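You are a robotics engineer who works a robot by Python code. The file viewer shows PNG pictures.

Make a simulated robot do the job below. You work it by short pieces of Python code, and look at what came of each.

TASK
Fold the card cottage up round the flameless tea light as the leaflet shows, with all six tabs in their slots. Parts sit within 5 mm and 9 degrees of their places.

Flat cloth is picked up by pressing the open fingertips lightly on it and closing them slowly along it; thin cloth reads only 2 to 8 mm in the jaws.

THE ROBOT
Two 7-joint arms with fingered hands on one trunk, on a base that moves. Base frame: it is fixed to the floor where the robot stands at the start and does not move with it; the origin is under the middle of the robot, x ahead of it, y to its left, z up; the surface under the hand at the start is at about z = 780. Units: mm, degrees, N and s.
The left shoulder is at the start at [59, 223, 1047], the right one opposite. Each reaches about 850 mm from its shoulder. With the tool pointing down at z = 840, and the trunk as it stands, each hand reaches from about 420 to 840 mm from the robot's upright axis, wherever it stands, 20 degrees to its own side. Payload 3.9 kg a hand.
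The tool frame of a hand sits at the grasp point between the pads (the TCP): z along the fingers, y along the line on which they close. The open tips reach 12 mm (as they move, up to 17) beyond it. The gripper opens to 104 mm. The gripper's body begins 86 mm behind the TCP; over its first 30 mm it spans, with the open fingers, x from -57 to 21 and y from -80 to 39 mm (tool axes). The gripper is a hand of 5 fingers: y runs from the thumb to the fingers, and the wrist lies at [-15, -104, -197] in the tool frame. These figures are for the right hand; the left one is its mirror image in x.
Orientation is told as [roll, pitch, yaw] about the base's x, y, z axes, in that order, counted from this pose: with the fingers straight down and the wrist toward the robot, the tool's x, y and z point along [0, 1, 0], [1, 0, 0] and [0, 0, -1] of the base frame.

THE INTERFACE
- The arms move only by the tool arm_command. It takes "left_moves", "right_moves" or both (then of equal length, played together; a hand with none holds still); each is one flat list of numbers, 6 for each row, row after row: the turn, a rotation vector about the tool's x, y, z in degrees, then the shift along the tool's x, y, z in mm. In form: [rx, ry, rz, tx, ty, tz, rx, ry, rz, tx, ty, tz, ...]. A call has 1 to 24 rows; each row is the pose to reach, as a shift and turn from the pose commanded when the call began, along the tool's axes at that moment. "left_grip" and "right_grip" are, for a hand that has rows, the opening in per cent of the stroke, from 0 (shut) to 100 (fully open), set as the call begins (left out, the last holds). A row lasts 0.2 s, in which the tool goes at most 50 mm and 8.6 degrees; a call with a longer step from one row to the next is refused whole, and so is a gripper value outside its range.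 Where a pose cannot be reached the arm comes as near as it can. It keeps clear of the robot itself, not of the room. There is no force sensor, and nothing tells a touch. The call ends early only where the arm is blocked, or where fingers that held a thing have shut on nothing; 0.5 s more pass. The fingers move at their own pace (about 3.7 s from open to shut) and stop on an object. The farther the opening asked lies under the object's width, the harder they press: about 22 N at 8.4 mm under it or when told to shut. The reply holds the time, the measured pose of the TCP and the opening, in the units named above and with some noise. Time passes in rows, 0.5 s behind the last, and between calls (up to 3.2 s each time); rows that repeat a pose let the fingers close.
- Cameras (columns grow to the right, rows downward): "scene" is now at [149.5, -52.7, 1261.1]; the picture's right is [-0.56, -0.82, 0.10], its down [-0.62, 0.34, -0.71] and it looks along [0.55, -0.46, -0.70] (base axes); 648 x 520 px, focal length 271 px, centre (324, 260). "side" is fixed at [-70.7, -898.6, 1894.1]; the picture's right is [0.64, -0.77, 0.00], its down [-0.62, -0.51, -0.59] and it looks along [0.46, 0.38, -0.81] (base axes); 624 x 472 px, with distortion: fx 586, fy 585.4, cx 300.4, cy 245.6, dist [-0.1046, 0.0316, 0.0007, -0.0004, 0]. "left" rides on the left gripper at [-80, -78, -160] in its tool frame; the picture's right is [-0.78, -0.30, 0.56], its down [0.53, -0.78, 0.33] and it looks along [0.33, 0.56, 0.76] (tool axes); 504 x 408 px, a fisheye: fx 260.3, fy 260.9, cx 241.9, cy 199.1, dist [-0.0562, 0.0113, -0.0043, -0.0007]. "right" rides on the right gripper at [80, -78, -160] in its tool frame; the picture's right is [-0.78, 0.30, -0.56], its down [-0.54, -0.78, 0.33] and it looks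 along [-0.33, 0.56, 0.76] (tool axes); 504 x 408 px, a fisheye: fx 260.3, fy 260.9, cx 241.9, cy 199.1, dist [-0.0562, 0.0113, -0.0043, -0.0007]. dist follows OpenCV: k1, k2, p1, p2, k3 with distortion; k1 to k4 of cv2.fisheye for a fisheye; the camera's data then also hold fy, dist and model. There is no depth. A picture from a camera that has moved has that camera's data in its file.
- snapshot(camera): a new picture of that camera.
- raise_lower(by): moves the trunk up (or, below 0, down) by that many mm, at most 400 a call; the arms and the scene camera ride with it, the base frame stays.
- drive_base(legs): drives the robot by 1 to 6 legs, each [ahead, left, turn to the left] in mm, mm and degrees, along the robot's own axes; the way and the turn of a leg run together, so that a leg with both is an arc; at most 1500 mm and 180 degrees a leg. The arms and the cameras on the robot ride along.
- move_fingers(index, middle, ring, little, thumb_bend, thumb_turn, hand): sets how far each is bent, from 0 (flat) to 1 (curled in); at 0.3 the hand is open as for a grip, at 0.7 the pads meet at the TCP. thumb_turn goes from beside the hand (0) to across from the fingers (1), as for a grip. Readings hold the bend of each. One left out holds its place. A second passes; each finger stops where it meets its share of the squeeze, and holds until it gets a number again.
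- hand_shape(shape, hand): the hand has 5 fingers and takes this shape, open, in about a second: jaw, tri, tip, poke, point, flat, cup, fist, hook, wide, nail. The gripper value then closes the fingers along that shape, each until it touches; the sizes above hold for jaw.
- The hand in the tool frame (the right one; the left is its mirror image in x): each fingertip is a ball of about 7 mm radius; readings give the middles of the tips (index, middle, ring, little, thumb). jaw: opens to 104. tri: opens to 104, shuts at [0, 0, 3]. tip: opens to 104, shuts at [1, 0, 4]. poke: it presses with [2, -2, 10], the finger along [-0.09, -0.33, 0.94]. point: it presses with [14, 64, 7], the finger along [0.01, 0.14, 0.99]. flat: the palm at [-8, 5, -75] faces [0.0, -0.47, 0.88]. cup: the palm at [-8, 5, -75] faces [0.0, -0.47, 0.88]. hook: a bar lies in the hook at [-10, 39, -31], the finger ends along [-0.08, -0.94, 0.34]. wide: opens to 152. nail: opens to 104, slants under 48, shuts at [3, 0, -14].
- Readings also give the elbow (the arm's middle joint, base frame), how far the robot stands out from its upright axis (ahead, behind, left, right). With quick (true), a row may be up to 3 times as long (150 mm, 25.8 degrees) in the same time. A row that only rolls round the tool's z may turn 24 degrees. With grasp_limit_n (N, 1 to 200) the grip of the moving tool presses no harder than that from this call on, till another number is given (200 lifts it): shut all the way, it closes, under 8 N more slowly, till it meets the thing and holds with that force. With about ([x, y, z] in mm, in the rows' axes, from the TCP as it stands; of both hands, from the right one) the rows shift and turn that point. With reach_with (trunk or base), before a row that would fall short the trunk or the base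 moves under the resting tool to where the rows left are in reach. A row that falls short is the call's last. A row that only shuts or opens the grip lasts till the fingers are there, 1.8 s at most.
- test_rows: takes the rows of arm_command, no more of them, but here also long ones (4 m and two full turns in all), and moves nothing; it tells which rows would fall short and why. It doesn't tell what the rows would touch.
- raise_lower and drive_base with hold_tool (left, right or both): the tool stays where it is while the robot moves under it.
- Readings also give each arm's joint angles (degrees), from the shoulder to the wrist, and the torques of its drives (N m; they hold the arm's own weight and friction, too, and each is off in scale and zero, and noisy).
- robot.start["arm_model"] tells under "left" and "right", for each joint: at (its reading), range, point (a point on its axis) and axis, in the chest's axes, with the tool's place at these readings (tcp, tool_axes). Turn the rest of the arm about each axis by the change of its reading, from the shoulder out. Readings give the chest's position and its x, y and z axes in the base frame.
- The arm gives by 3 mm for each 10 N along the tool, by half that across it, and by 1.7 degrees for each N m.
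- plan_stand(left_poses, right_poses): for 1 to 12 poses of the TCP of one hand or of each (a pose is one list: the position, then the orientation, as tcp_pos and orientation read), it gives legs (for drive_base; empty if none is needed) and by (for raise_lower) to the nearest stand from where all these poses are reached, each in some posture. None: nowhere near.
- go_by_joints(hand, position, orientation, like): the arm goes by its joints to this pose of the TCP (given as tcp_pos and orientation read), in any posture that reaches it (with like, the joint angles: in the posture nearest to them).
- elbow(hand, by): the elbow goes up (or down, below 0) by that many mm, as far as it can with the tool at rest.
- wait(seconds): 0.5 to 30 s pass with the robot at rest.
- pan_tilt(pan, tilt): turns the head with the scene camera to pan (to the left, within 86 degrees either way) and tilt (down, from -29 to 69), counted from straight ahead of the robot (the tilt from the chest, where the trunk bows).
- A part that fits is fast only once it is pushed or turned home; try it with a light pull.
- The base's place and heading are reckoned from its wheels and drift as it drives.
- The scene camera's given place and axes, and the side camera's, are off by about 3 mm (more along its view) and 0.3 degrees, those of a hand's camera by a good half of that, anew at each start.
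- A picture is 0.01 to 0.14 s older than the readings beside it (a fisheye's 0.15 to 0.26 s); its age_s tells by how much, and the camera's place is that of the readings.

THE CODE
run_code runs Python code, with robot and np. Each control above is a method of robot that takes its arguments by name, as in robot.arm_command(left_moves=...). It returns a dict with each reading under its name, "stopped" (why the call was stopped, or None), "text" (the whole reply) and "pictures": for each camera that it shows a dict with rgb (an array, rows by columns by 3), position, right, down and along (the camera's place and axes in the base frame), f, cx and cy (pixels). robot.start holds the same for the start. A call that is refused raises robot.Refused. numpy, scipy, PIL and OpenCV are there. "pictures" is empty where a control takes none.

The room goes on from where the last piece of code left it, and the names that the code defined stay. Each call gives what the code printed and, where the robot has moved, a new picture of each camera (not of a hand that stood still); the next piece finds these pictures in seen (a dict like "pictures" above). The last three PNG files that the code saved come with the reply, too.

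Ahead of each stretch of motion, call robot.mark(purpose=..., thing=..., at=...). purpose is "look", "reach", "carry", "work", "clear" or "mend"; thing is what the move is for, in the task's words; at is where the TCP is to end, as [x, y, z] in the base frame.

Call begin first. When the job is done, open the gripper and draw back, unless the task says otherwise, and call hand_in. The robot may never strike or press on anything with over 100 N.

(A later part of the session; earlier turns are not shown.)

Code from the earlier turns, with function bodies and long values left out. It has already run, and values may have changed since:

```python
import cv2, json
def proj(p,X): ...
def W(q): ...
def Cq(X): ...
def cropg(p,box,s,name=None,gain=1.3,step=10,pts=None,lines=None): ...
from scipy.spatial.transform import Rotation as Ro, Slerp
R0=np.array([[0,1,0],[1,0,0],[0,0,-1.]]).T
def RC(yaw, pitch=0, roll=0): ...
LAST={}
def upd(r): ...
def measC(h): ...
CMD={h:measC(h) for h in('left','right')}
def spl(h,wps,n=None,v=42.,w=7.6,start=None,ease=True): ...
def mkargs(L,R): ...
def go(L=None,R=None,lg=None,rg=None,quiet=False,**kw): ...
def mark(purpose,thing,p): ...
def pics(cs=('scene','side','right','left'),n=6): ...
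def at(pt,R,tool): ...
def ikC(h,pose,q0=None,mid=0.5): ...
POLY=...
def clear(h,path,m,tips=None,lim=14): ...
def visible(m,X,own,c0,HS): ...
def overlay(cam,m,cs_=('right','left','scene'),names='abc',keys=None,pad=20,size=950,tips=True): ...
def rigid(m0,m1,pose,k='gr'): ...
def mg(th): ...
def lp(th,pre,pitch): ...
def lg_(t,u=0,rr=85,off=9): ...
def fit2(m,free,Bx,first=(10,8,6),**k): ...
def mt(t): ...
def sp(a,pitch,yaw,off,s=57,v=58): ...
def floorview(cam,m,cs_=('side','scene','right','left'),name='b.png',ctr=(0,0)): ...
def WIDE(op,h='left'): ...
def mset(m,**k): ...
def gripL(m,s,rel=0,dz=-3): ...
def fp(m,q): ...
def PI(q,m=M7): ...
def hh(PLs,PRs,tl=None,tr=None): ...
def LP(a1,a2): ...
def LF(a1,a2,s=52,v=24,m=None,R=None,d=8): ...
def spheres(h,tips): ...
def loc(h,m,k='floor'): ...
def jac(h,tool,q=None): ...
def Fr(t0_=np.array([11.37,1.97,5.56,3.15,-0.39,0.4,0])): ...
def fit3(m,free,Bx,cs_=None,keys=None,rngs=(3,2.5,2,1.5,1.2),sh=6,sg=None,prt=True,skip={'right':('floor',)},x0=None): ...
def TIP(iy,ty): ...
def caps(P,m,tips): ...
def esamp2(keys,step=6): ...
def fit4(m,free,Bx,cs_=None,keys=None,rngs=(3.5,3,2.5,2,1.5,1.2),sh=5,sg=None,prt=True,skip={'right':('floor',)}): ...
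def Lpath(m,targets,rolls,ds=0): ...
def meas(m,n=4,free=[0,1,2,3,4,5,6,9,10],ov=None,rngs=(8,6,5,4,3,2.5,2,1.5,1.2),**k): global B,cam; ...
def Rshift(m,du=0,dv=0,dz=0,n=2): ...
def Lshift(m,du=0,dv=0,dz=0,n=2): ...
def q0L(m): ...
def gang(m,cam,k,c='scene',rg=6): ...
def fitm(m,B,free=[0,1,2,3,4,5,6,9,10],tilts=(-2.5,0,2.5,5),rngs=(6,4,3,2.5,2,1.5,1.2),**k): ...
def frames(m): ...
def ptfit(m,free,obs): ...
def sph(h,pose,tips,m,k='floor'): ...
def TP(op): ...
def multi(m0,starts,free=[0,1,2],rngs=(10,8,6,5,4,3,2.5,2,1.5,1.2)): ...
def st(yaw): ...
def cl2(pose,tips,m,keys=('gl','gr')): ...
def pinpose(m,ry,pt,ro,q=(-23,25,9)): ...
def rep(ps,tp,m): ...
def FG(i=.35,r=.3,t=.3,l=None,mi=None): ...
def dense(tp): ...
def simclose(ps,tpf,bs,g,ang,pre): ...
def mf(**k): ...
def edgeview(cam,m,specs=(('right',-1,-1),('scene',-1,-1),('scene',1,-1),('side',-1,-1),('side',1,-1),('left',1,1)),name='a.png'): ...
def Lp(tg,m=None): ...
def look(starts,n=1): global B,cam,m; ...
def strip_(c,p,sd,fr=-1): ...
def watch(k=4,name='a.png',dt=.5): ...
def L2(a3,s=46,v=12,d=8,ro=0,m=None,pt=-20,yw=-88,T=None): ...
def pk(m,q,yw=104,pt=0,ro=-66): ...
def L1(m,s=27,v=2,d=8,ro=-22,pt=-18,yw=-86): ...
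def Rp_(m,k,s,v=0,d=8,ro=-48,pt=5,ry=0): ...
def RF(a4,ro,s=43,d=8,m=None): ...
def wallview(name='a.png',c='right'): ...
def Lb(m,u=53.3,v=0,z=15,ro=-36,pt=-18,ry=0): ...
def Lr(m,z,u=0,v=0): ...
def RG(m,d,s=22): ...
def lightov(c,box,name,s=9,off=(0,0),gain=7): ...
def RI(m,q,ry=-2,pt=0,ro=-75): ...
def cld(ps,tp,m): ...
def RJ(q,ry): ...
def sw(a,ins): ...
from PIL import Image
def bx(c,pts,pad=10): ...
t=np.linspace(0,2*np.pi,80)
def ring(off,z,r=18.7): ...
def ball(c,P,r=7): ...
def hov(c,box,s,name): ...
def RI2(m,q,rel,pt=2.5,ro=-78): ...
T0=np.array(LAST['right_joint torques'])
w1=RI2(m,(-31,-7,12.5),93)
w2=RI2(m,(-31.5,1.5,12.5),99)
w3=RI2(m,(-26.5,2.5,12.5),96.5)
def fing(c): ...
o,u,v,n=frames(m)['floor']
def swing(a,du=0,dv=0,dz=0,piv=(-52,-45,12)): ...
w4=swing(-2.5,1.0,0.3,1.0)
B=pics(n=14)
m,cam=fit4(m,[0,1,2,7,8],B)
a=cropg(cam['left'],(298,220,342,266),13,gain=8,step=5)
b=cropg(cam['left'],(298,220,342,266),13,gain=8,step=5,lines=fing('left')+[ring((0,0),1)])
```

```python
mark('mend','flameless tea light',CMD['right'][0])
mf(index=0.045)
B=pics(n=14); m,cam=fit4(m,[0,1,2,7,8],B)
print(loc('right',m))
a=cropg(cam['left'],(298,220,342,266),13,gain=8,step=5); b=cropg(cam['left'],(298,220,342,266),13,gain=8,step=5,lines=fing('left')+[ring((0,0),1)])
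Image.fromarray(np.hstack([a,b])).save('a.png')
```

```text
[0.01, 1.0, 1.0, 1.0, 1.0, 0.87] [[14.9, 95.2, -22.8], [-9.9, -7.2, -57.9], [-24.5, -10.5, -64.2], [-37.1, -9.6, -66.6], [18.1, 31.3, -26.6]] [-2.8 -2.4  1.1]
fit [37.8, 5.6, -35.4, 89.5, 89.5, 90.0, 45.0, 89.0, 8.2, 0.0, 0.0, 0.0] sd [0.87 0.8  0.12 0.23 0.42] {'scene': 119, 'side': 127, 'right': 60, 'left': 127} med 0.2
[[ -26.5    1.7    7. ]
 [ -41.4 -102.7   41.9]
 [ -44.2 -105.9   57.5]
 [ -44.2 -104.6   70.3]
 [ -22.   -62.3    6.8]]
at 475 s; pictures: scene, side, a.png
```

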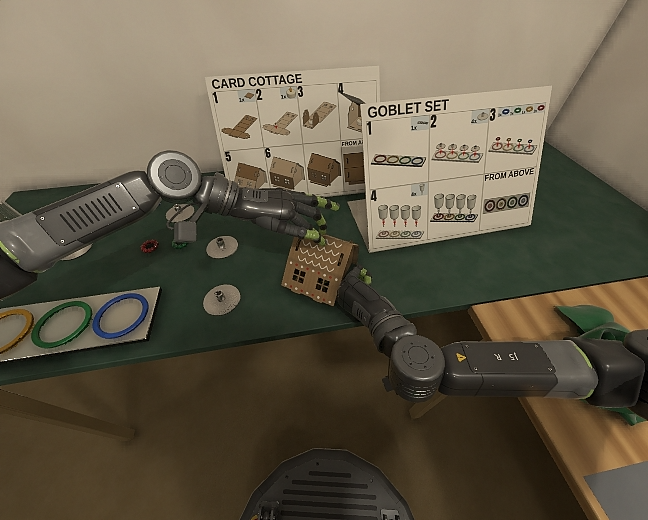

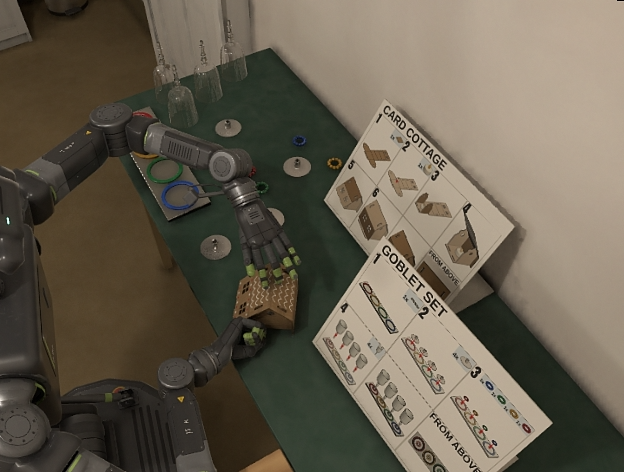

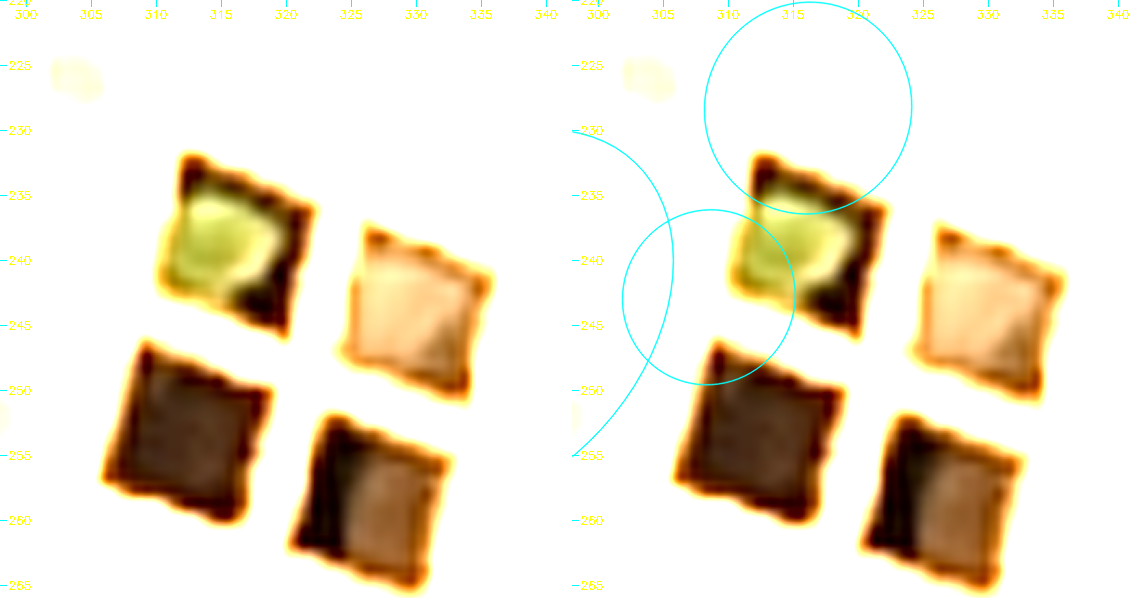

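```python
mf(index=0.075)
B=pics(n=14); m,cam=fit4(m,[0,1,2,7,8],B)
print(loc('right',m))
def ballf(c,q): return ball(c,fp(m,q))
a=cropg(cam['left'],(298,220,342,266),13,gain=8,step=5); b=cropg(cam['left'],(298,220,342,266),13,gain=8,step=5,lines=[ballf('left',(-25.7,2,11)),ring((0,0),1)])
Image.fromarray(np.hstack([a,b])).save('a.png')
a=cropg(cam['scene'],(308,266,336,296),20,gain=6,step=5); b=cropg(cam['scene'],(308,266,336,296),20,gain=6,step=5,lines=[ballf('scene',(-25.7,2,11)),ring((0,0),1)])
Image.fromarray(np.hstack([a,b])).save('b.png')
```

```text
[0.03, 1.0, 1.0, 1.0, 0.99, 0.87] [[8.9, 92.6, -19.0], [-9.9, -7.2, -57.9], [-24.5, -10.5, -64.2], [-37.1, -9.6, -66.6], [18.1, 31.3, -26.6]] [-3.   0.7  0. ]
fit [37.2, 6.2, -35.6, 89.5, 89.5, 90.0, 45.0, 89.4, 7.6, 0.0, 0.0, 0.0] sd [0.86 0.8  0.12 0.22 0.4 ] {'scene': 123, 'side': 129, 'right': 61, 'left': 130} med 0.19
[[ -21.6   -0.    12.2]
 [ -40.2 -102.9   42. ]
 [ -42.9 -106.1   57.7]
 [ -42.8 -104.8   70.5]
 [ -21.5  -62.2    6.8]]
at 477 s; pictures: scene, side, a.png, b.png
```

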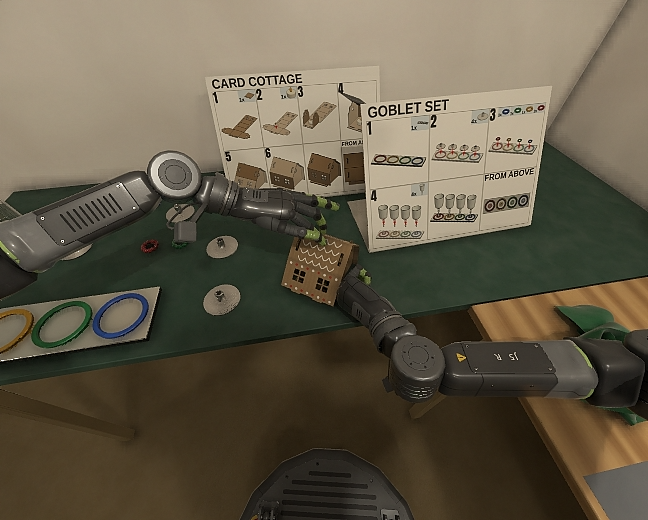

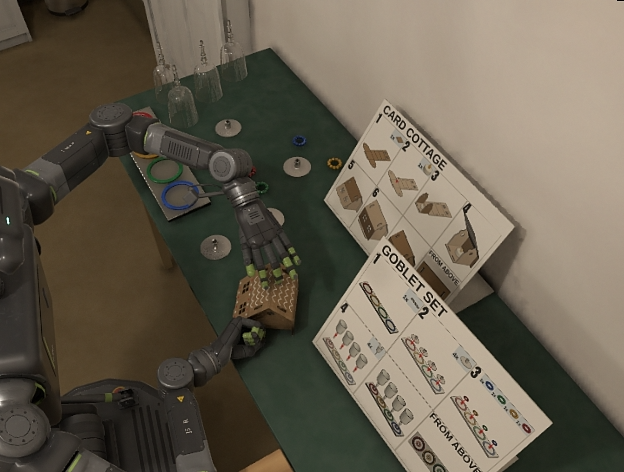

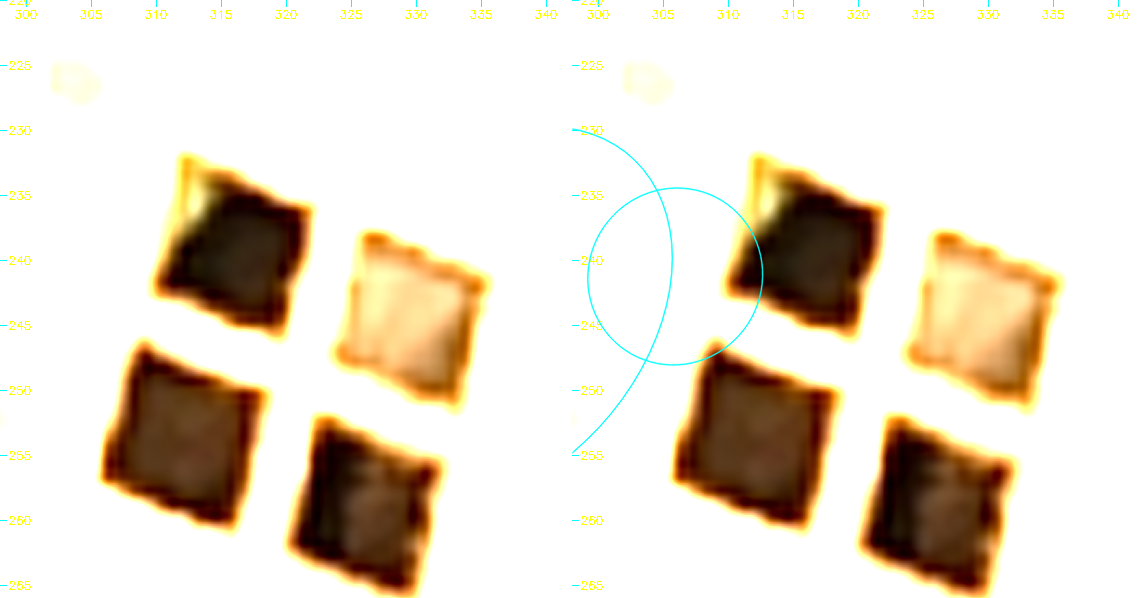

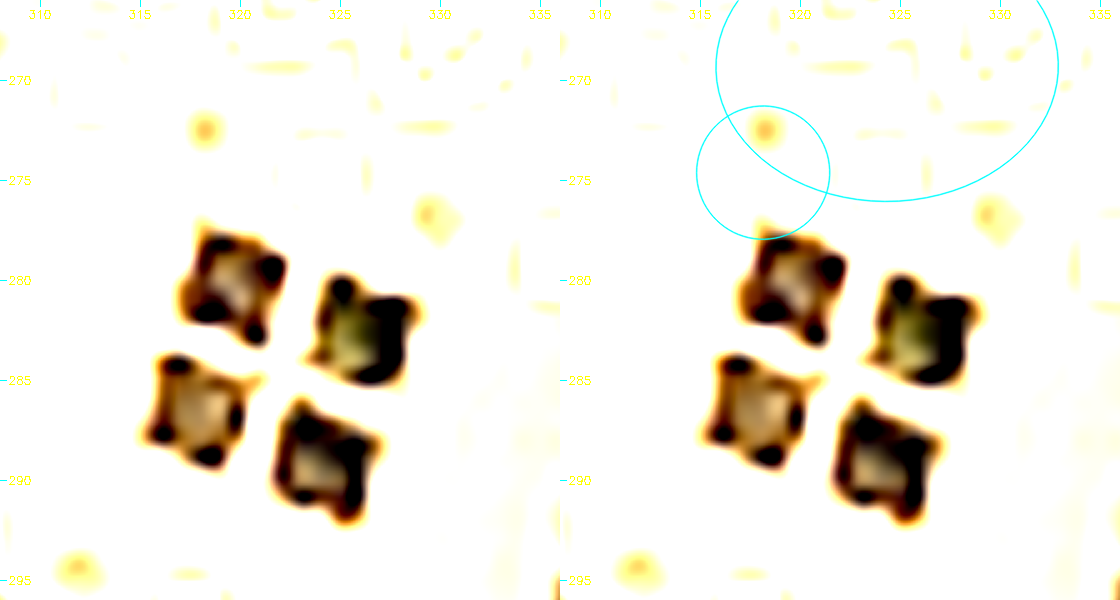

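```python
M71=m.copy()
tp_=np.array(LAST['right_fingertips']); TI=tp_[0].copy()
o,u,v,n=frames(m)['floor']; Fm=np.array([u,v,n])
print(Ro.from_matrix(CMD['right'][1]@R0.T).as_euler('xyz',degrees=True)-[0,0,m[2]], cld(measC('right'),tp_,m))
wp=[RI2(m,(-30,-12,13.5),98),RI2(m,(-44,-30,14),99),RI2(m,(-56,-50,15),100,2.5,-76),RI2(m,(-70,-76,21),100,2.5,-68),RI2(m,(-82,-88,29),100,2.5,-56)]
P=spl('right',wp,n=12)
for p in P:
    c_=cld(p,tp_,m); print(((p[0]+p[1]@TI-o)@Fm.T).round(0),c_['gr'],c_['front'],(p[0]+p[1]@[80,-78,-160]).round(0),((p[0]+p[1]@[80,-78,-160]-o)@Fm.T).round(0))
qq,e,el=ikC('right',P[-1]); print(qq.round(0),e,el[3].round(0))
print(robot.test_rows(**mkargs(None,P))['text'][:400])
```

```text
[-78.          2.5        97.8056305] {'floor': (4.0, 'iD'), 'gr': (-7.8, 'iP'), 'r2': (15.4, 'rP0.25'), 'front': (12.6, 'iP0.25')}
[-26.  -8.  13.] (-8.5, 'iD0.25') (10.5, 'iP0.50') [-204.  -67.  -18.] [-153. -200.  -19.]
[-37. -20.  14.] (-4.6, 'iD0.75') (7.5, 'iP') [-219.  -72.  -18.] [-163. -213.  -19.]
[-47. -34.  14.] (-0.8, 'iT0.50') (6.6, 'iD0.50') [-234.  -80.  -16.] [-170. -228.  -17.]
[-55. -49.  15.] (4.6, 'iT') (6.3, 'iD') [-249.  -89.  -12.] [-177. -244.  -13.]
[-61. -60.  17.] (15.3, 'iT') (6.5, 'iT0.75') [-262.  -95.   -3.] [-184. -256.   -4.]
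[-66. -70.  19.] (25.7, 'iT') (7.5, 'iT') [-272.  -99.    7.] [-190. -266.    6.]
[-70. -76.  21.] (33.4, 'iT') (11.0, 'iT') [-280. -101.   17.] [-196. -272.   16.]
[-74. -80.  23.] (39.1, 'iT') (14.4, 'iT') [-286. -102.   27.] [-200. -276.   26.]
[-78. -84.  25.] (44.0, 'iT') (18.1, 'iT') [-291. -102.   37.] [-204. -279.   36.]
[-80. -87.  27.] (47.7, 'iT') (21.2, 'iT') [-294. -102.   46.] [-206. -281.   45.]
[-82. -88.  28.] (49.5, 'iT') (22.9, 'iT') [-295. -103.   54.] [-207. -282.   53.]
[-82. -88.  29.] (49.9, 'iT') (23.3, 'iT') [-295. -103.   57.] [-207. -282.   56.]
[ 58.  54. -77. 144.   4. -64.  -3.] 13.284745848262645 [-380. -415.  132.]
right hand would fall short: row 9, 10, 11, 12 (row 9: joint 4 at its end (1 is at the shoulder); short by 6.0 mm and 3.0 degrees; the last pose is in reach with the trunk moved by 50.0 mm; with reach_with the robot looks for a place from which the rows are in reach)
right fingertips at the last pose, as now bent (base frame): [[275.0, -428.0, 810.0], [190.0, -480.0, 850.0], [191.0, -485.0, 866.0]
at 477 s; pictures: scene, side
```

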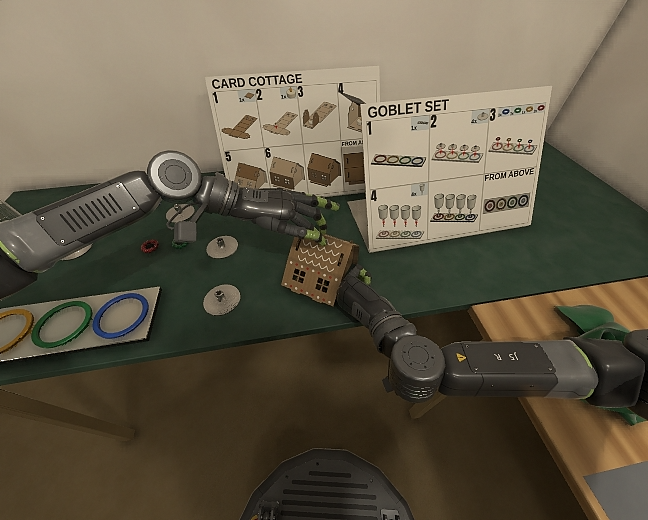

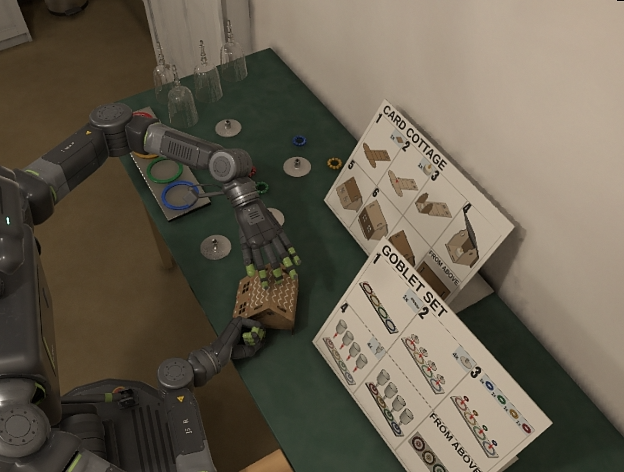

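```python
wp=[RI2(m,(-31,-11,13.5),98),RI2(m,(-45,-29,14),99),RI2(m,(-56,-50,15.5),100,2.5,-76),RI2(m,(-66,-75,24),100,2.5,-68)]
P=spl('right',wp,n=8)
mark('clear','flameless tea light',P[-1][0])
go(R=P,quiet=True)
upd(robot.hand_shape(shape='poke',hand='right')); print(LAST['right_fingertips'])
def camf(p): return ((p[0]+p[1]@[80,-78,-160]-o)@Fm.T).round(0)
for q,rel,ro in(((-40,-150,26),92,-58),((-45,-135,26),95,-58),((-108,-60,30),100,-48),((-100,-10,26),112,-52)):
    p=pk(m,q,m[2]+rel,3,ro); qq,e,el=ikC('right',p); print(q,camf(p),qq.round(0),round(e,1),el[3].round(0))
print(loc('right',m),camf(CMD['right']))
```

```text
right err [ 2.6  0.1 -2.1] [ 0.1 -0.3  0.2]
[[-0.4, 11.7, 5.7], [-9.5, -2.7, -45.1], [-24.8, -7.2, -51.6], [-38.8, -8.3, -56.7], [35.1, 38.9, -28.8]]
(-40, -150, 26) [-217. -233.   51.] [ 69.  43. -90. 143.  -2. -82.   8.] 0.0 [-311. -385.  139.]
(-45, -135, 26) [-217. -227.   51.] [ 70.  42. -90. 142.  -1. -80.   7.] 0.0 [-304. -380.  140.]
(-108, -60, 30) [-265. -164.   85.] [ 74.  24. -87. 137.  13. -87.  10.] 0.0 [-233. -305.  133.]
(-100, -10, 26) [-235. -146.   69.] [ 77.  24. -90. 129.  14. -71.   3.] 0.0 [-225. -305.  148.]
[[ -26.1 -147.7   24.8]
 [ -66.6 -168.7   52.8]
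 [ -66.2 -172.6   69.6]
 [ -65.6 -173.    84.5]
 [ -75.4 -129.9    3.8]] [-191. -271.   18.]
at 480 s; pictures: scene, right, side
```

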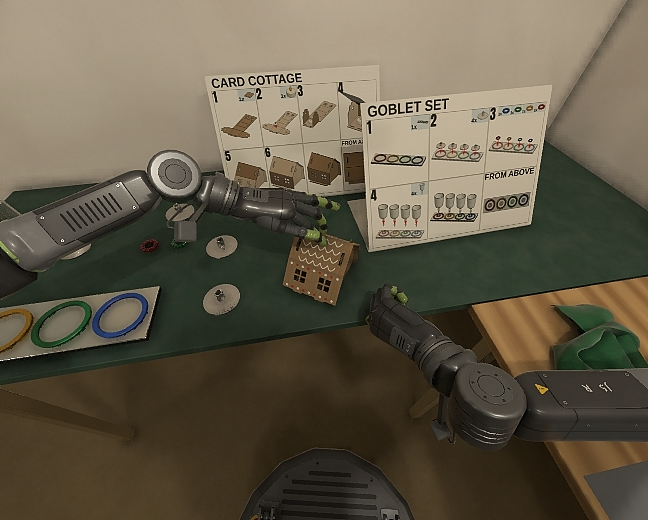

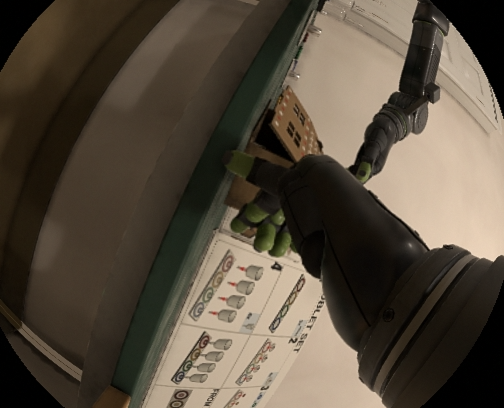

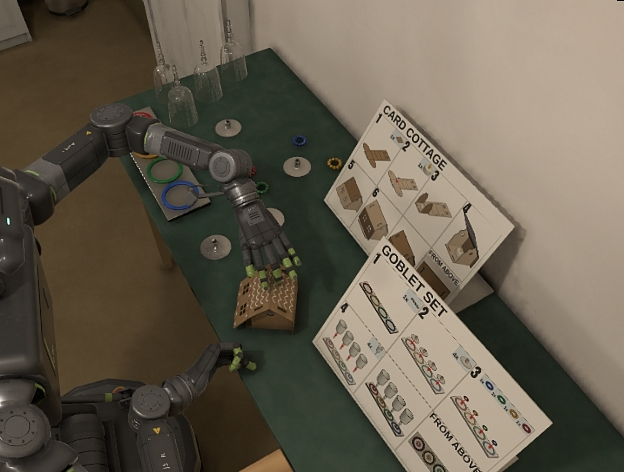

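```python
p1=(CMD['right'][0]+np.array([2,3,12]),CMD['right'][1]); p2=pk(m,(-45,-135,40),m[2]+95,3,-60)
mark('reach','front wall',p2[0])
go(R=spl('right',[p1,p2],n=5),quiet=True); print(LAST['right_fingertips'])
B=pics(n=20); sc,m,cam=multi(m,[{},dict(a4=12)],free=[0,1,2,7,8],rngs=(6,5,4,3,2.5,2,1.5,1.2))
P=[fp(m,(u_,v_,z)) for u_ in(-25,25) for v_ in(-25,25) for z in(0,38)]
lightov(c='right',box=bx('right',P,12),name='a.png',s=12,gain=7)
```

```text
right err [ 0.2  0.1 -1.2] [ 0.2 -0.1  0.2]
[[1.8, 0.4, 2.2], [-8.7, -4.2, -47.0], [-25.3, -6.9, -54.6], [-37.3, -8.4, -61.4], [6.2, -3.7, -40.9]]
fit [34.7, 5.0, -32.5, 89.5, 89.5, 90.0, 45.0, 89.3, 10.3, 0.0, 0.0, 0.0] sd [0.76 0.77 0.12 0.24 0.47] {'scene': 123, 'side': 147, 'right': 89, 'left': 130} med 0.2
fit [34.7, 5.0, -32.5, 89.5, 89.5, 90.0, 45.0, 89.3, 10.3, 0.0, 0.0, 0.0] sd [0.76 0.77 0.12 0.24 0.47] {'scene': 123, 'side': 147, 'right': 89, 'left': 130} med 0.2
at 482 s; pictures: scene, right, side, a.png
```

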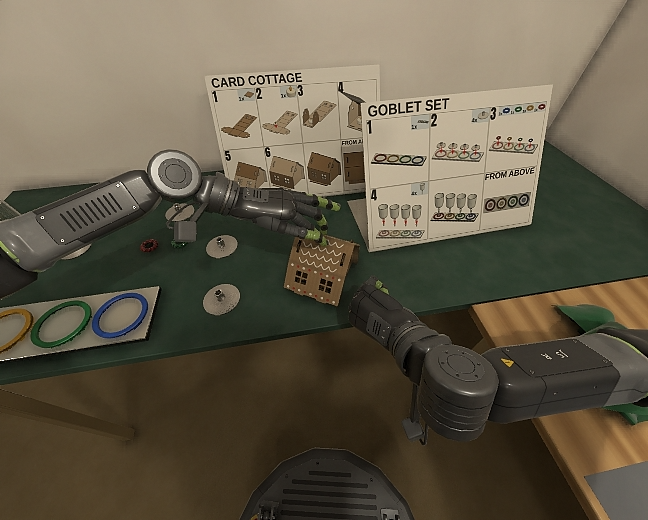

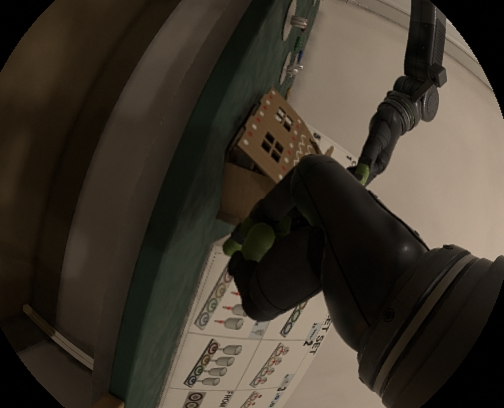

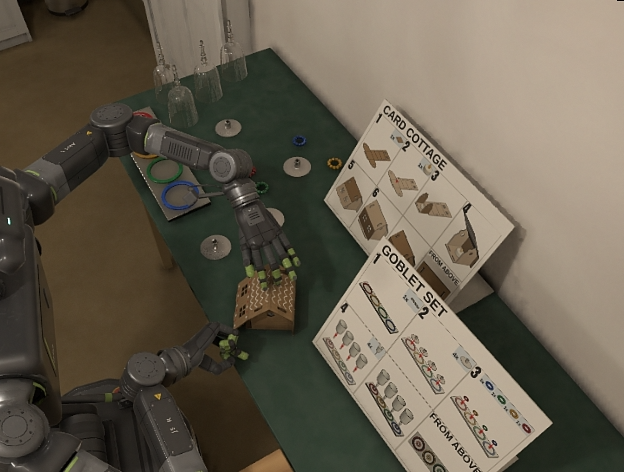

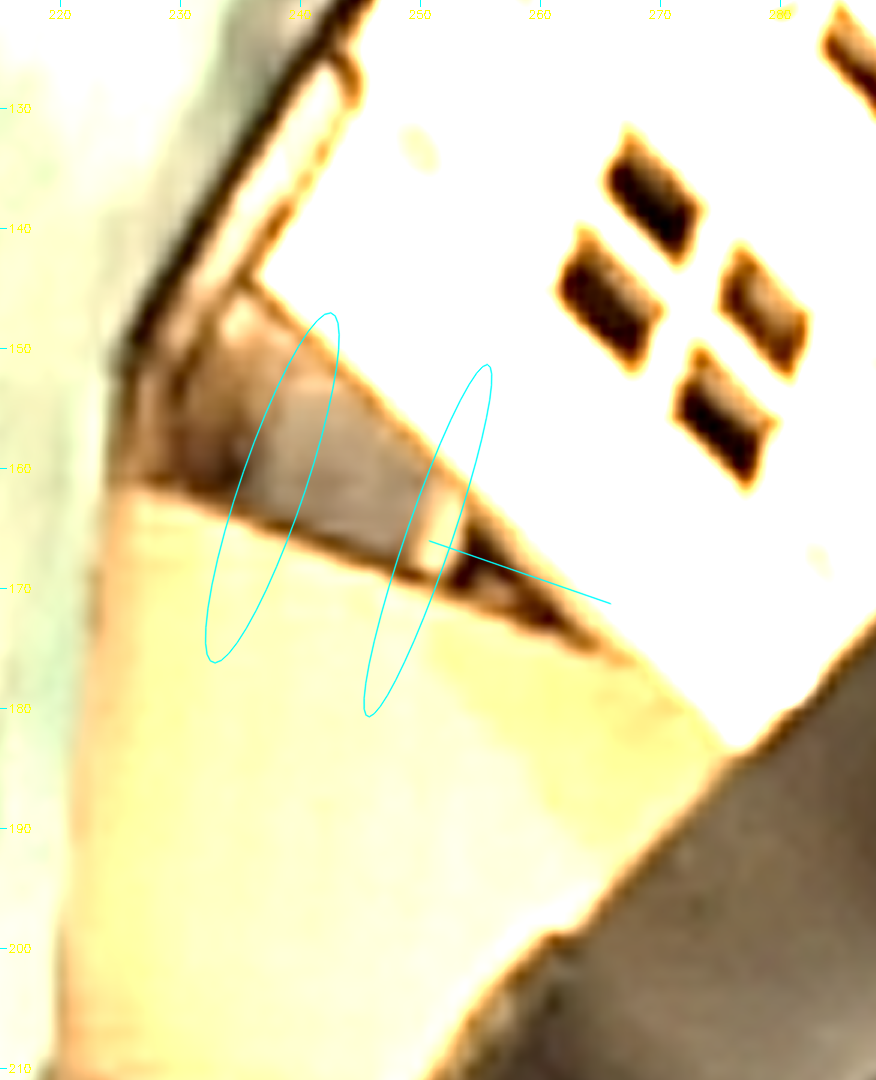

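```python
def lightrect(c='right',name='a.png',lo=3,hi=45,offs=((0,0),),cm=None,mm=None,S=14):
    cm=cm or cam; mm=m if mm is None else mm
    o,u,v,n=frames(mm)['floor']; Fm=np.array([u,v,n]); cf=(Cq(cm[c]['position'])-o)@Fm.T
    d=-cf[:2]/np.linalg.norm(cf[:2]); e=np.array([d[1],-d[0],0])@Fm
    Z,X=np.meshgrid(np.arange(45,-12,-1/S),np.arange(-35,35,1/S),indexing='ij')
    q=proj(cm[c],W(o+X[...,None]*e+Z[...,None]*n)).astype(np.float32)
    im=cv2.remap(cm[c]['rgbf'].astype(np.float32),q[...,0],q[...,1],cv2.INTER_CUBIC)
    im=(np.clip((im-lo)/(hi-lo),0,1)*255).astype(np.uint8)
    for x in range(-30,31,5): cv2.line(im,((x+35)*S,0),((x+35)*S,8),(0,255,255)); cv2.putText(im,str(x),((x+35)*S-10,22),0,.45,(0,0,255)); cv2.line(im,((x+35)*S,57*S-8),((x+35)*S,57*S),(0,0,255))
    for z in range(-10,45,5): cv2.line(im,(0,(45-z)*S),(8,(45-z)*S),(0,0,255)); cv2.putText(im,str(z),(10,(45-z)*S+4),0,.45,(0,0,255))
    def pr(Pf):
        Pf=np.atleast_2d(Pf); lam=-(cf[:2]@d)/((Pf[:,:2]-cf[:2])@d); Q=cf+lam[:,None]*(Pf-cf)
        return np.c_[(Q[:,:2]@[d[1],-d[0]]+35)*S,(45-Q[:,2])*S]
    for off,col in zip(offs,((0,255,255),(255,0,255))):
        for z in(1,17.7):
            for p in pr(np.c_[off[0]+18.7*np.cos(t),off[1]+18.7*np.sin(t),0*t+z]): cv2.circle(im,tuple(p.round().astype(int)),1,col,-1)
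        for p in pr([(off[0],off[1],z) for z in np.arange(18,38,1.)]): cv2.circle(im,tuple(p.round().astype(int)),1,col,-1)
    Image.fromarray(im).save(name); print('cam',cf.round(0),'right axis (u,v)',np.array([d[1],-d[0]]).round(2))
lightrect(); V1=(cam,m.copy())
```

```text
cam [-227. -214.   56.] right axis (u,v) [ 0.69 -0.73]
at 482 s; pictures: a.png
```

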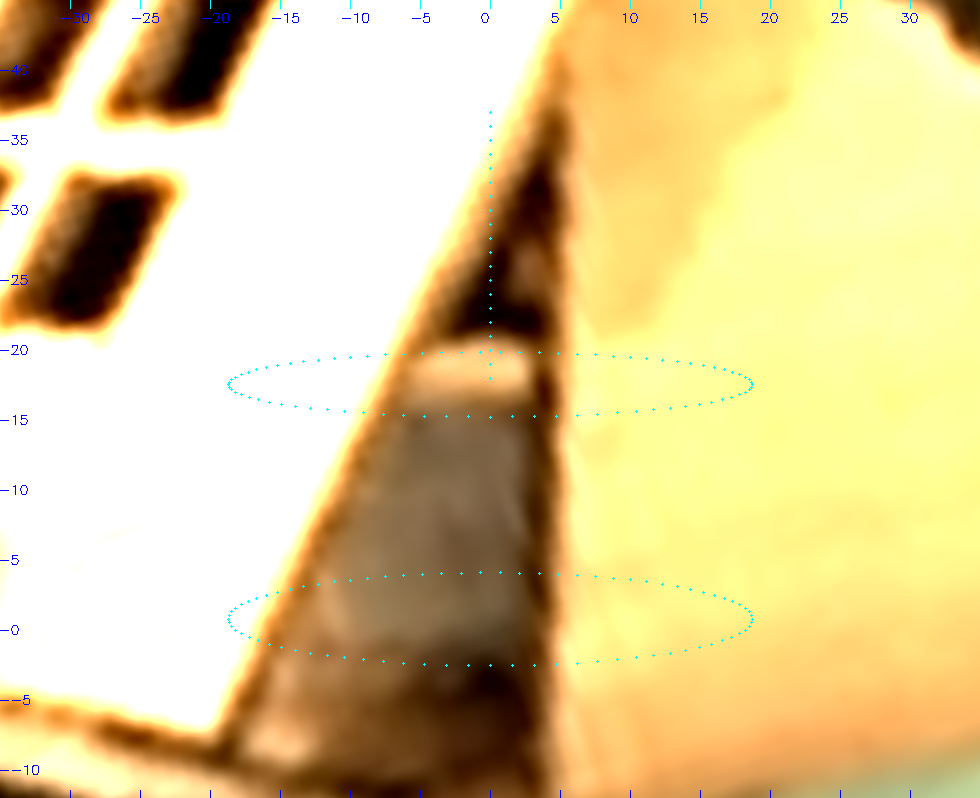

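```python
o,u,v,n=frames(m)['floor']; Fm=np.array([u,v,n]); M72=m.copy()
TPr=np.array(LAST['right_fingertips'])
for q,rel,ro in(((-105,-60,30),102,-60),((-110,40,15),100,-63),((-105,30,15),104,-63),((-105,20,15),108,-63),((-100,10,45),105,-60),((-100,20,45),100,-58)):
    p=pk(m,q,m[2]+rel,3,ro); qq,e,el=ikC('right',p); cf=camf(p); print(q,cf,'dir',np.degrees(np.arctan2(-cf[1],-cf[0])).round(0),'az',(np.degrees(np.arctan2(-cf[1],-cf[0]))-(rel-90)).round(0),qq.round(0),round(e,1),el[3].round(0),(p[0]+p[1]@[80,-78,-160]).round(0))
print(POLY['front'])
```

```text
(-105, -60, 30) [-265. -173.   48.] dir 33.0 az 21.0 [ 70.  28. -93. 140.  -3. -83.   4.] 0.0 [-255. -323.  119.] [-282.    2.   49.]
(-110, 40, 15) [-274.  -68.   24.] dir 14.0 az 4.0 [ 69.  10. -94. 121.  -6. -84.   4.] 0.0 [-211. -228.  100.] [-233.   95.   25.]
(-105, 30, 15) [-261.  -89.   24.] dir 19.0 az 5.0 [ 70.  14. -94. 123.  -5. -79.   3.] 0.0 [-218. -254.  107.] [-233.   70.   25.]
(-105, 20, 15) [-253. -110.   24.] dir 23.0 az 5.0 [ 71.  18. -95. 126.  -4. -74.   2.] 0.0 [-225. -276.  113.] [-237.   48.   25.]
(-100, 10, 45) [-254. -111.   63.] dir 24.0 az 9.0 [ 75.  18. -91. 129.   4. -79.   3.] 0.0 [-214. -277.  134.] [-239.   48.   64.]
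(-100, 20, 45) [-263.  -87.   70.] dir 18.0 az 8.0 [ 75.  13. -89. 126.   5. -85.   5.] 0.0 [-203. -252.  131.] [-234.   73.   71.]
[array([[  0., -58.],
       [ 60., -58.],
       [ 60.,  58.],
       [  0.,  58.],
       [  0., -58.]]), array([[14.5, 13. ],
       [39. , 13. ],
       [39. , 37.5],
       [14.5, 37.5],
       [14.5, 13. ]]), array([[ 14.5, -37.5],
       [ 39. , -37.5],
       [ 39. , -13. ],
       [ 14.5, -13. ],
       [ 14.5, -37.5]])]
at 482 s; pictures: none, as the robot has not moved
```

```python
p1=pk(m,(-88,-75,43),m[2]+100,3,-60); p2=pk(m,(-100,32,45),m[2]+100,3,-60)
P=spl('right',[p1,p2]); clear('right',P,m)
mark('reach','front wall',p2[0])
go(R=P,quiet=True); print(LAST['right_joint angles'],Cq(np.array(LAST['right_elbow'])))
B=pics(n=20); sc,m,cam=multi(m,[{}],free=[0,1,2,7,8],rngs=(6,5,4,3,2.5,2,1.5,1.2))
lightrect(); V2=(cam,m.copy())
```

```text
right {}
right err [-1.3  0.9  0.3] [ 0.2  0.2 -0.2]
[75.2, 11.1, -90.7, 123.6, 3.2, -85.4, 5.0] [-201.98563875 -242.12802757  134.5       ]
fit [35.0, 4.6, -32.3, 89.5, 89.5, 90.0, 45.0, 89.4, 10.0, 0.0, 0.0, 0.0] sd [0.74 0.76 0.12 0.29 0.55] {'scene': 104, 'side': 149, 'right': 99, 'left': 116} med 0.18
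cam [-266.  -71.   64.] right axis (u,v) [ 0.26 -0.97]
at 484 s; pictures: scene, right, side, a.png
```

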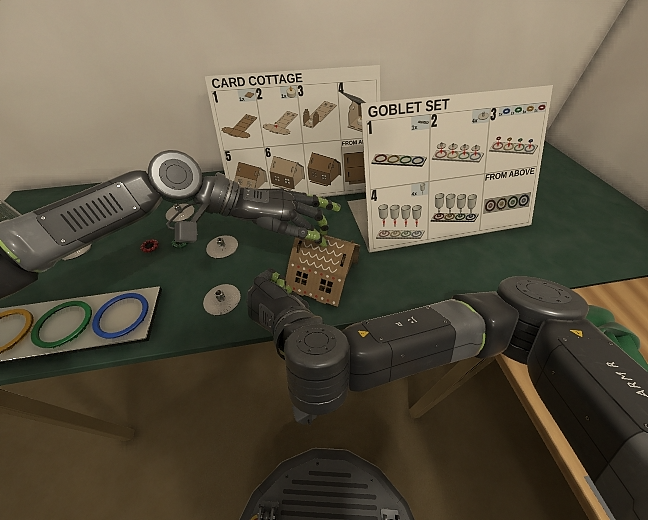

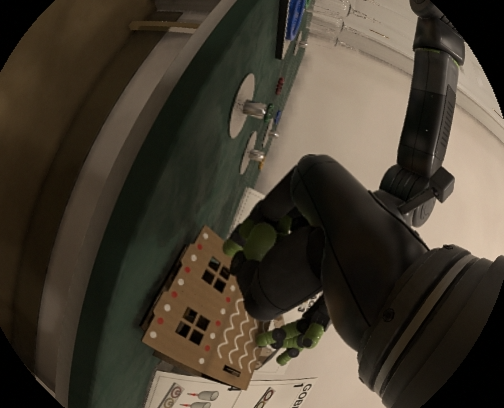

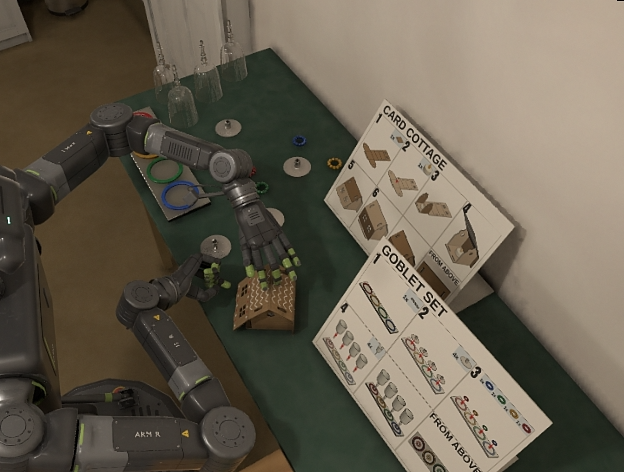

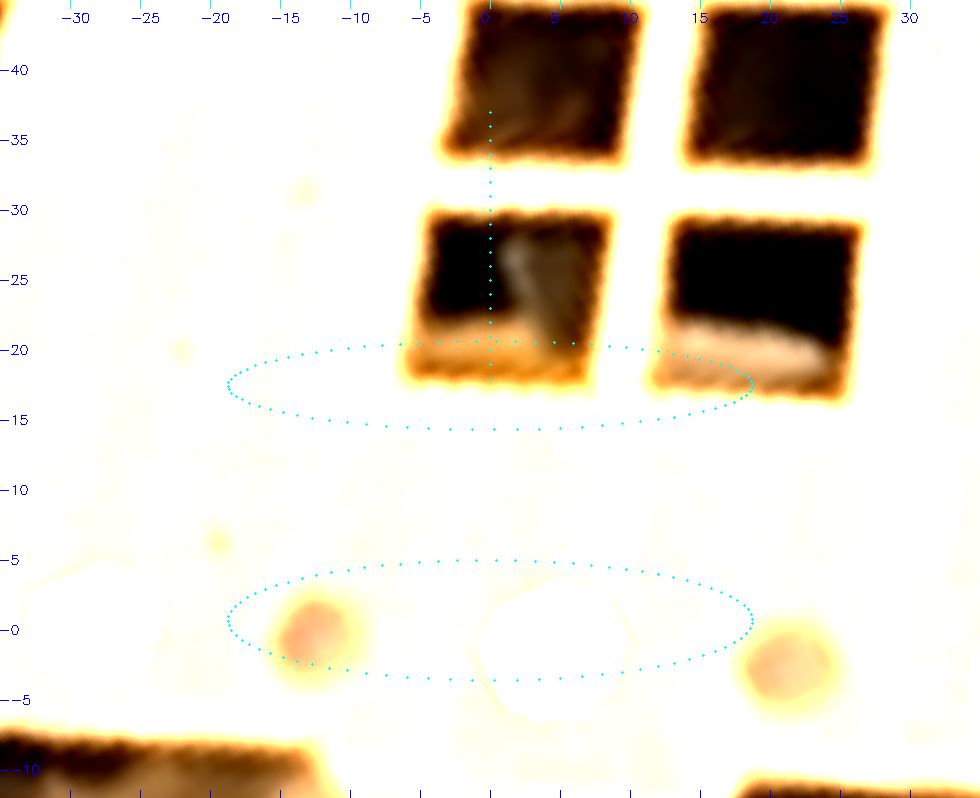

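```python
o,u,v,n=frames(m)['floor']; Fm=np.array([u,v,n]); M73=m.copy(); LO=(4.1,-4.4)
RT=RC(-95,-6,0); LI=np.array([-20,94,-21.])
dirT=np.array([np.sin(np.radians(52)),-np.cos(np.radians(52)),0])
hit=np.array([-27,53,42.])
p0,R_=CMD['left']
pa=(p0+[0,3,18],R_); pb=at(fp(m,hit-58*dirT+[0,8,45]),RT,LI); pm=((p0+pb[0])/2*[1,1,0]+[0,0,p0[2]+22],RC(-94,-14,0))
P=spl('left',[pa,pm,pb]); clear('left',P,m); hh(P,[CMD['right']]*len(P))
for p in P: print(((p[0]+np.array(LAST['left_fingertips'])@p[1].T-o)@Fm.T).round(0).tolist())
qq,e,el=ikC('left',pb); print(qq.round(0),e,el.round(0)[3:])
```

```text
left {'r1': (8.4, 'mT', 1), 'r2': (8.4, 'mT', 1)}
hands (46.9, 'iT', 'lP', 3)
[[-18.0, -2.0, 118.0], [7.0, 11.0, 120.0], [42.0, -2.0, 159.0], [50.0, 29.0, 162.0], [-42.0, 4.0, 157.0]]
[[-30.0, 20.0, 119.0], [-5.0, 32.0, 121.0], [31.0, 17.0, 159.0], [39.0, 49.0, 163.0], [-53.0, 24.0, 159.0]]
[[-48.0, 54.0, 118.0], [-22.0, 66.0, 120.0], [14.0, 50.0, 156.0], [22.0, 81.0, 161.0], [-70.0, 57.0, 158.0]]
[[-62.0, 80.0, 111.0], [-36.0, 92.0, 113.0], [1.0, 74.0, 148.0], [10.0, 105.0, 154.0], [-83.0, 81.0, 152.0]]
[[-75.0, 104.0, 92.0], [-49.0, 115.0, 93.0], [-11.0, 96.0, 126.0], [-2.0, 126.0, 134.0], [-95.0, 104.0, 133.0]]
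[[-84.0, 122.0, 69.0], [-58.0, 133.0, 71.0], [-20.0, 112.0, 102.0], [-11.0, 142.0, 111.0], [-104.0, 120.0, 111.0]]
[[-88.0, 129.0, 58.0], [-62.0, 140.0, 60.0], [-24.0, 119.0, 91.0], [-15.0, 149.0, 99.0], [-108.0, 127.0, 100.0]]
[ 88.  61. -77.  94. 119. -66. -57.] 0.0008823008548977519 [[-150.  536.  232.]
 [ -67.  483.  234.]
 [  80.  339.  244.]
 [  77.  302.  203.]]
at 484 s; pictures: none, as the robot has not moved
```

```python
mark('mend','flameless tea light',pb[0])
go(L=P,quiet=True)
upd(robot.move_fingers(hand='left',index=0.03,middle=0.03)); print(LAST['left_bend'],LAST['left_fingertips'])
B=pics(n=14); sc,m,cam=multi(m,[{}],free=[0,1,2,7,8],rngs=(6,5,4,3,2.5,2,1.5,1.2))
lightrect(); print(loc('left',m))
```

```text
left err [-0.6 -1.6 -2.7] [ 0.2 -0.  -0.1]
[0.26, 0.19, 0.0, 0.0, 0.33, 0.11] [[-9.0, 63.1, 1.3], [9.9, 78.7, -3.4], [33.4, 96.9, -24.6], [55.6, 75.8, -35.3], [-37.5, 52.8, -40.2]]
fit [36.1, 9.1, -30.4, 89.5, 89.5, 90.0, 45.0, 89.3, 10.2, 0.0, 0.0, 0.0] sd [0.76 0.78 0.13 0.26 0.52] {'scene': 123, 'side': 187, 'right': 96, 'left': 120} med 0.19
cam [-266.  -66.   64.] right axis (u,v) [ 0.24 -0.97]
[[ -70.1  123.2   58.7]
 [ -46.6  117.6   64.9]
 [ -18.6  113.2   87.9]
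 [  -7.9  142.7   96.4]
 [-102.1  124.    98.9]]
at 487 s; pictures: scene, left, side, a.png
```

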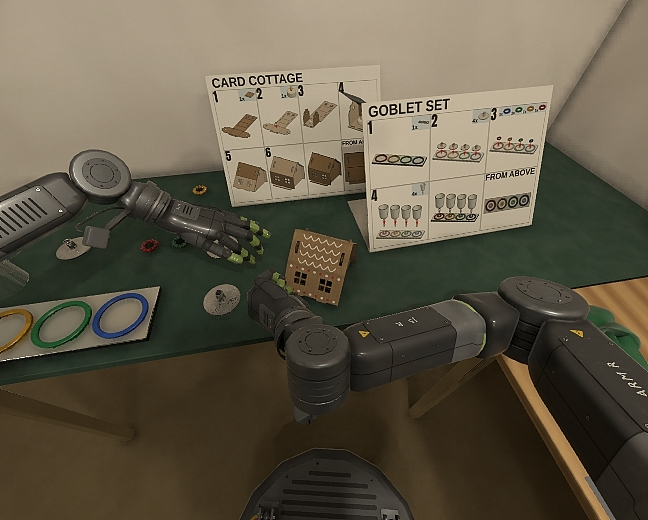

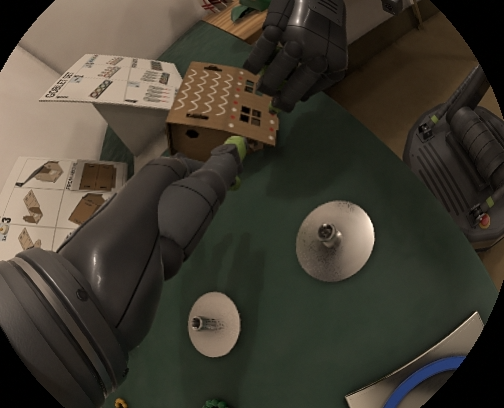

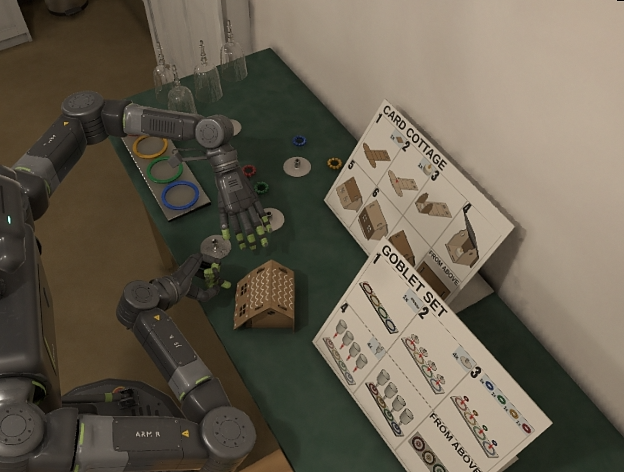

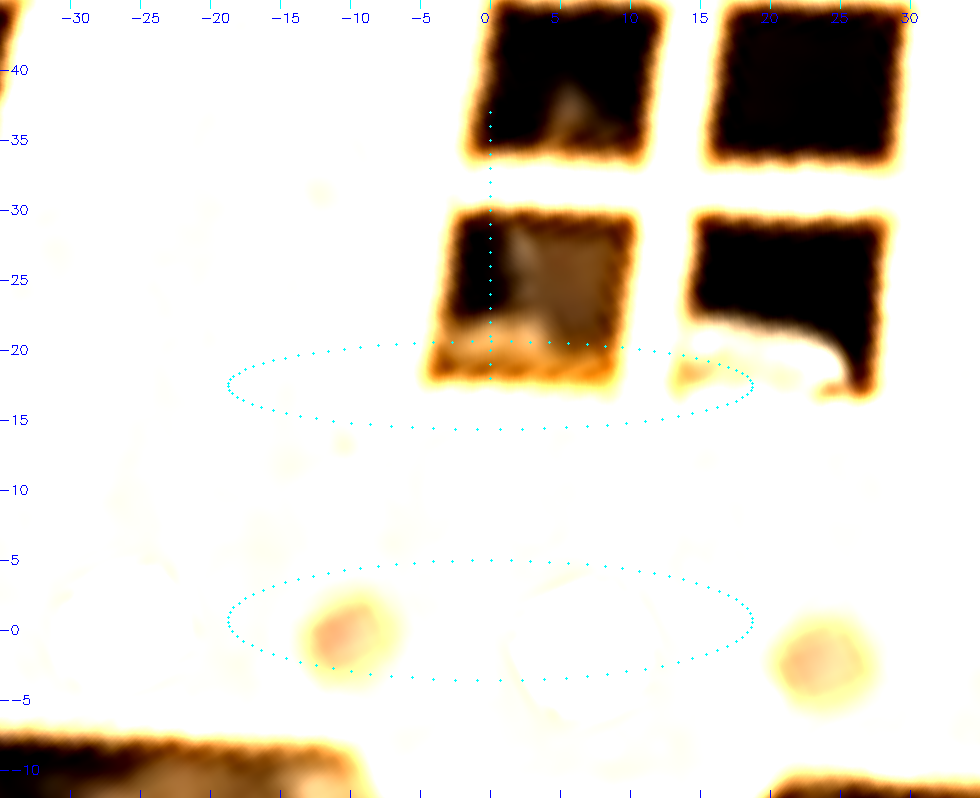

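```python
o,u,v,n=frames(m)['floor']; Fm=np.array([u,v,n]); M73=m.copy(); V3=(cam,m.copy())
ps_=at(fp(m,hit-56*dirT+[0,0,2]),RT,LI)
mark('mend','flameless tea light',ps_[0])
go(L=spl('left',[ps_],n=3),quiet=True); print(LAST['left_bend'],LAST['left_fingertips']); print(loc('left',m))
tl=np.array(LAST['left_fingertips']); pm_=measC('left')
tip=loc('left',m)[0]; dv_=(hit-tip); print(dv_,np.linalg.norm(dv_),np.degrees(np.arctan2(dv_[0],-dv_[1])))
PT=[(pm_[0]+k*dv_@Fm,pm_[1]) for k in np.linspace(0,1,8)]
clear('left',PT,m); hh(PT,[CMD['right']]*len(PT))
B=pics(n=4); _,cam=fit4(m,[0,1,2,7,8],B); overlay(cam,m,cs_=('side','scene'),names='ab',pad=70)
```

```text
left err [-1.   1.9 -2.1] [ 0.2 -0.  -0.1]
[0.27, 0.1, 0.0, 0.0, 0.32, 0.15] [[-7.7, 61.6, 1.0], [10.9, 92.7, -10.6], [33.4, 96.9, -24.6], [55.6, 75.8, -35.3], [-38.2, 53.7, -40.7]]
[[ -74.7  120.8   16.4]
 [ -45.1  101.9   31.1]
 [ -23.6  109.    45.5]
 [ -13.   138.4   54. ]
 [-107.4  118.7   57.1]]
[ 47.7 -67.8  25.6] 86.76110879881607 35.127912690886525
left {'gl': (-9.0, 'mD', 7), 'r1': (-1.7, 'rD', 7), 'r2': (-8.0, 'im', 7), 'front': (3.5, 'iD', 6), 'table': (10.4, 'iT', 0)}
hands (20.2, 't0.8', 'rP', 6)
fit [36.0, 9.0, -30.3, 89.5, 89.5, 90.0, 45.0, 89.4, 10.2, 0.0, 0.0, 0.0] sd [0.75 0.75 0.12 0.24 0.49] {'scene': 122, 'side': 188, 'right': 96, 'left': 142} med 0.2
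at 488 s; pictures: scene, left, side, a.png, b.png
```

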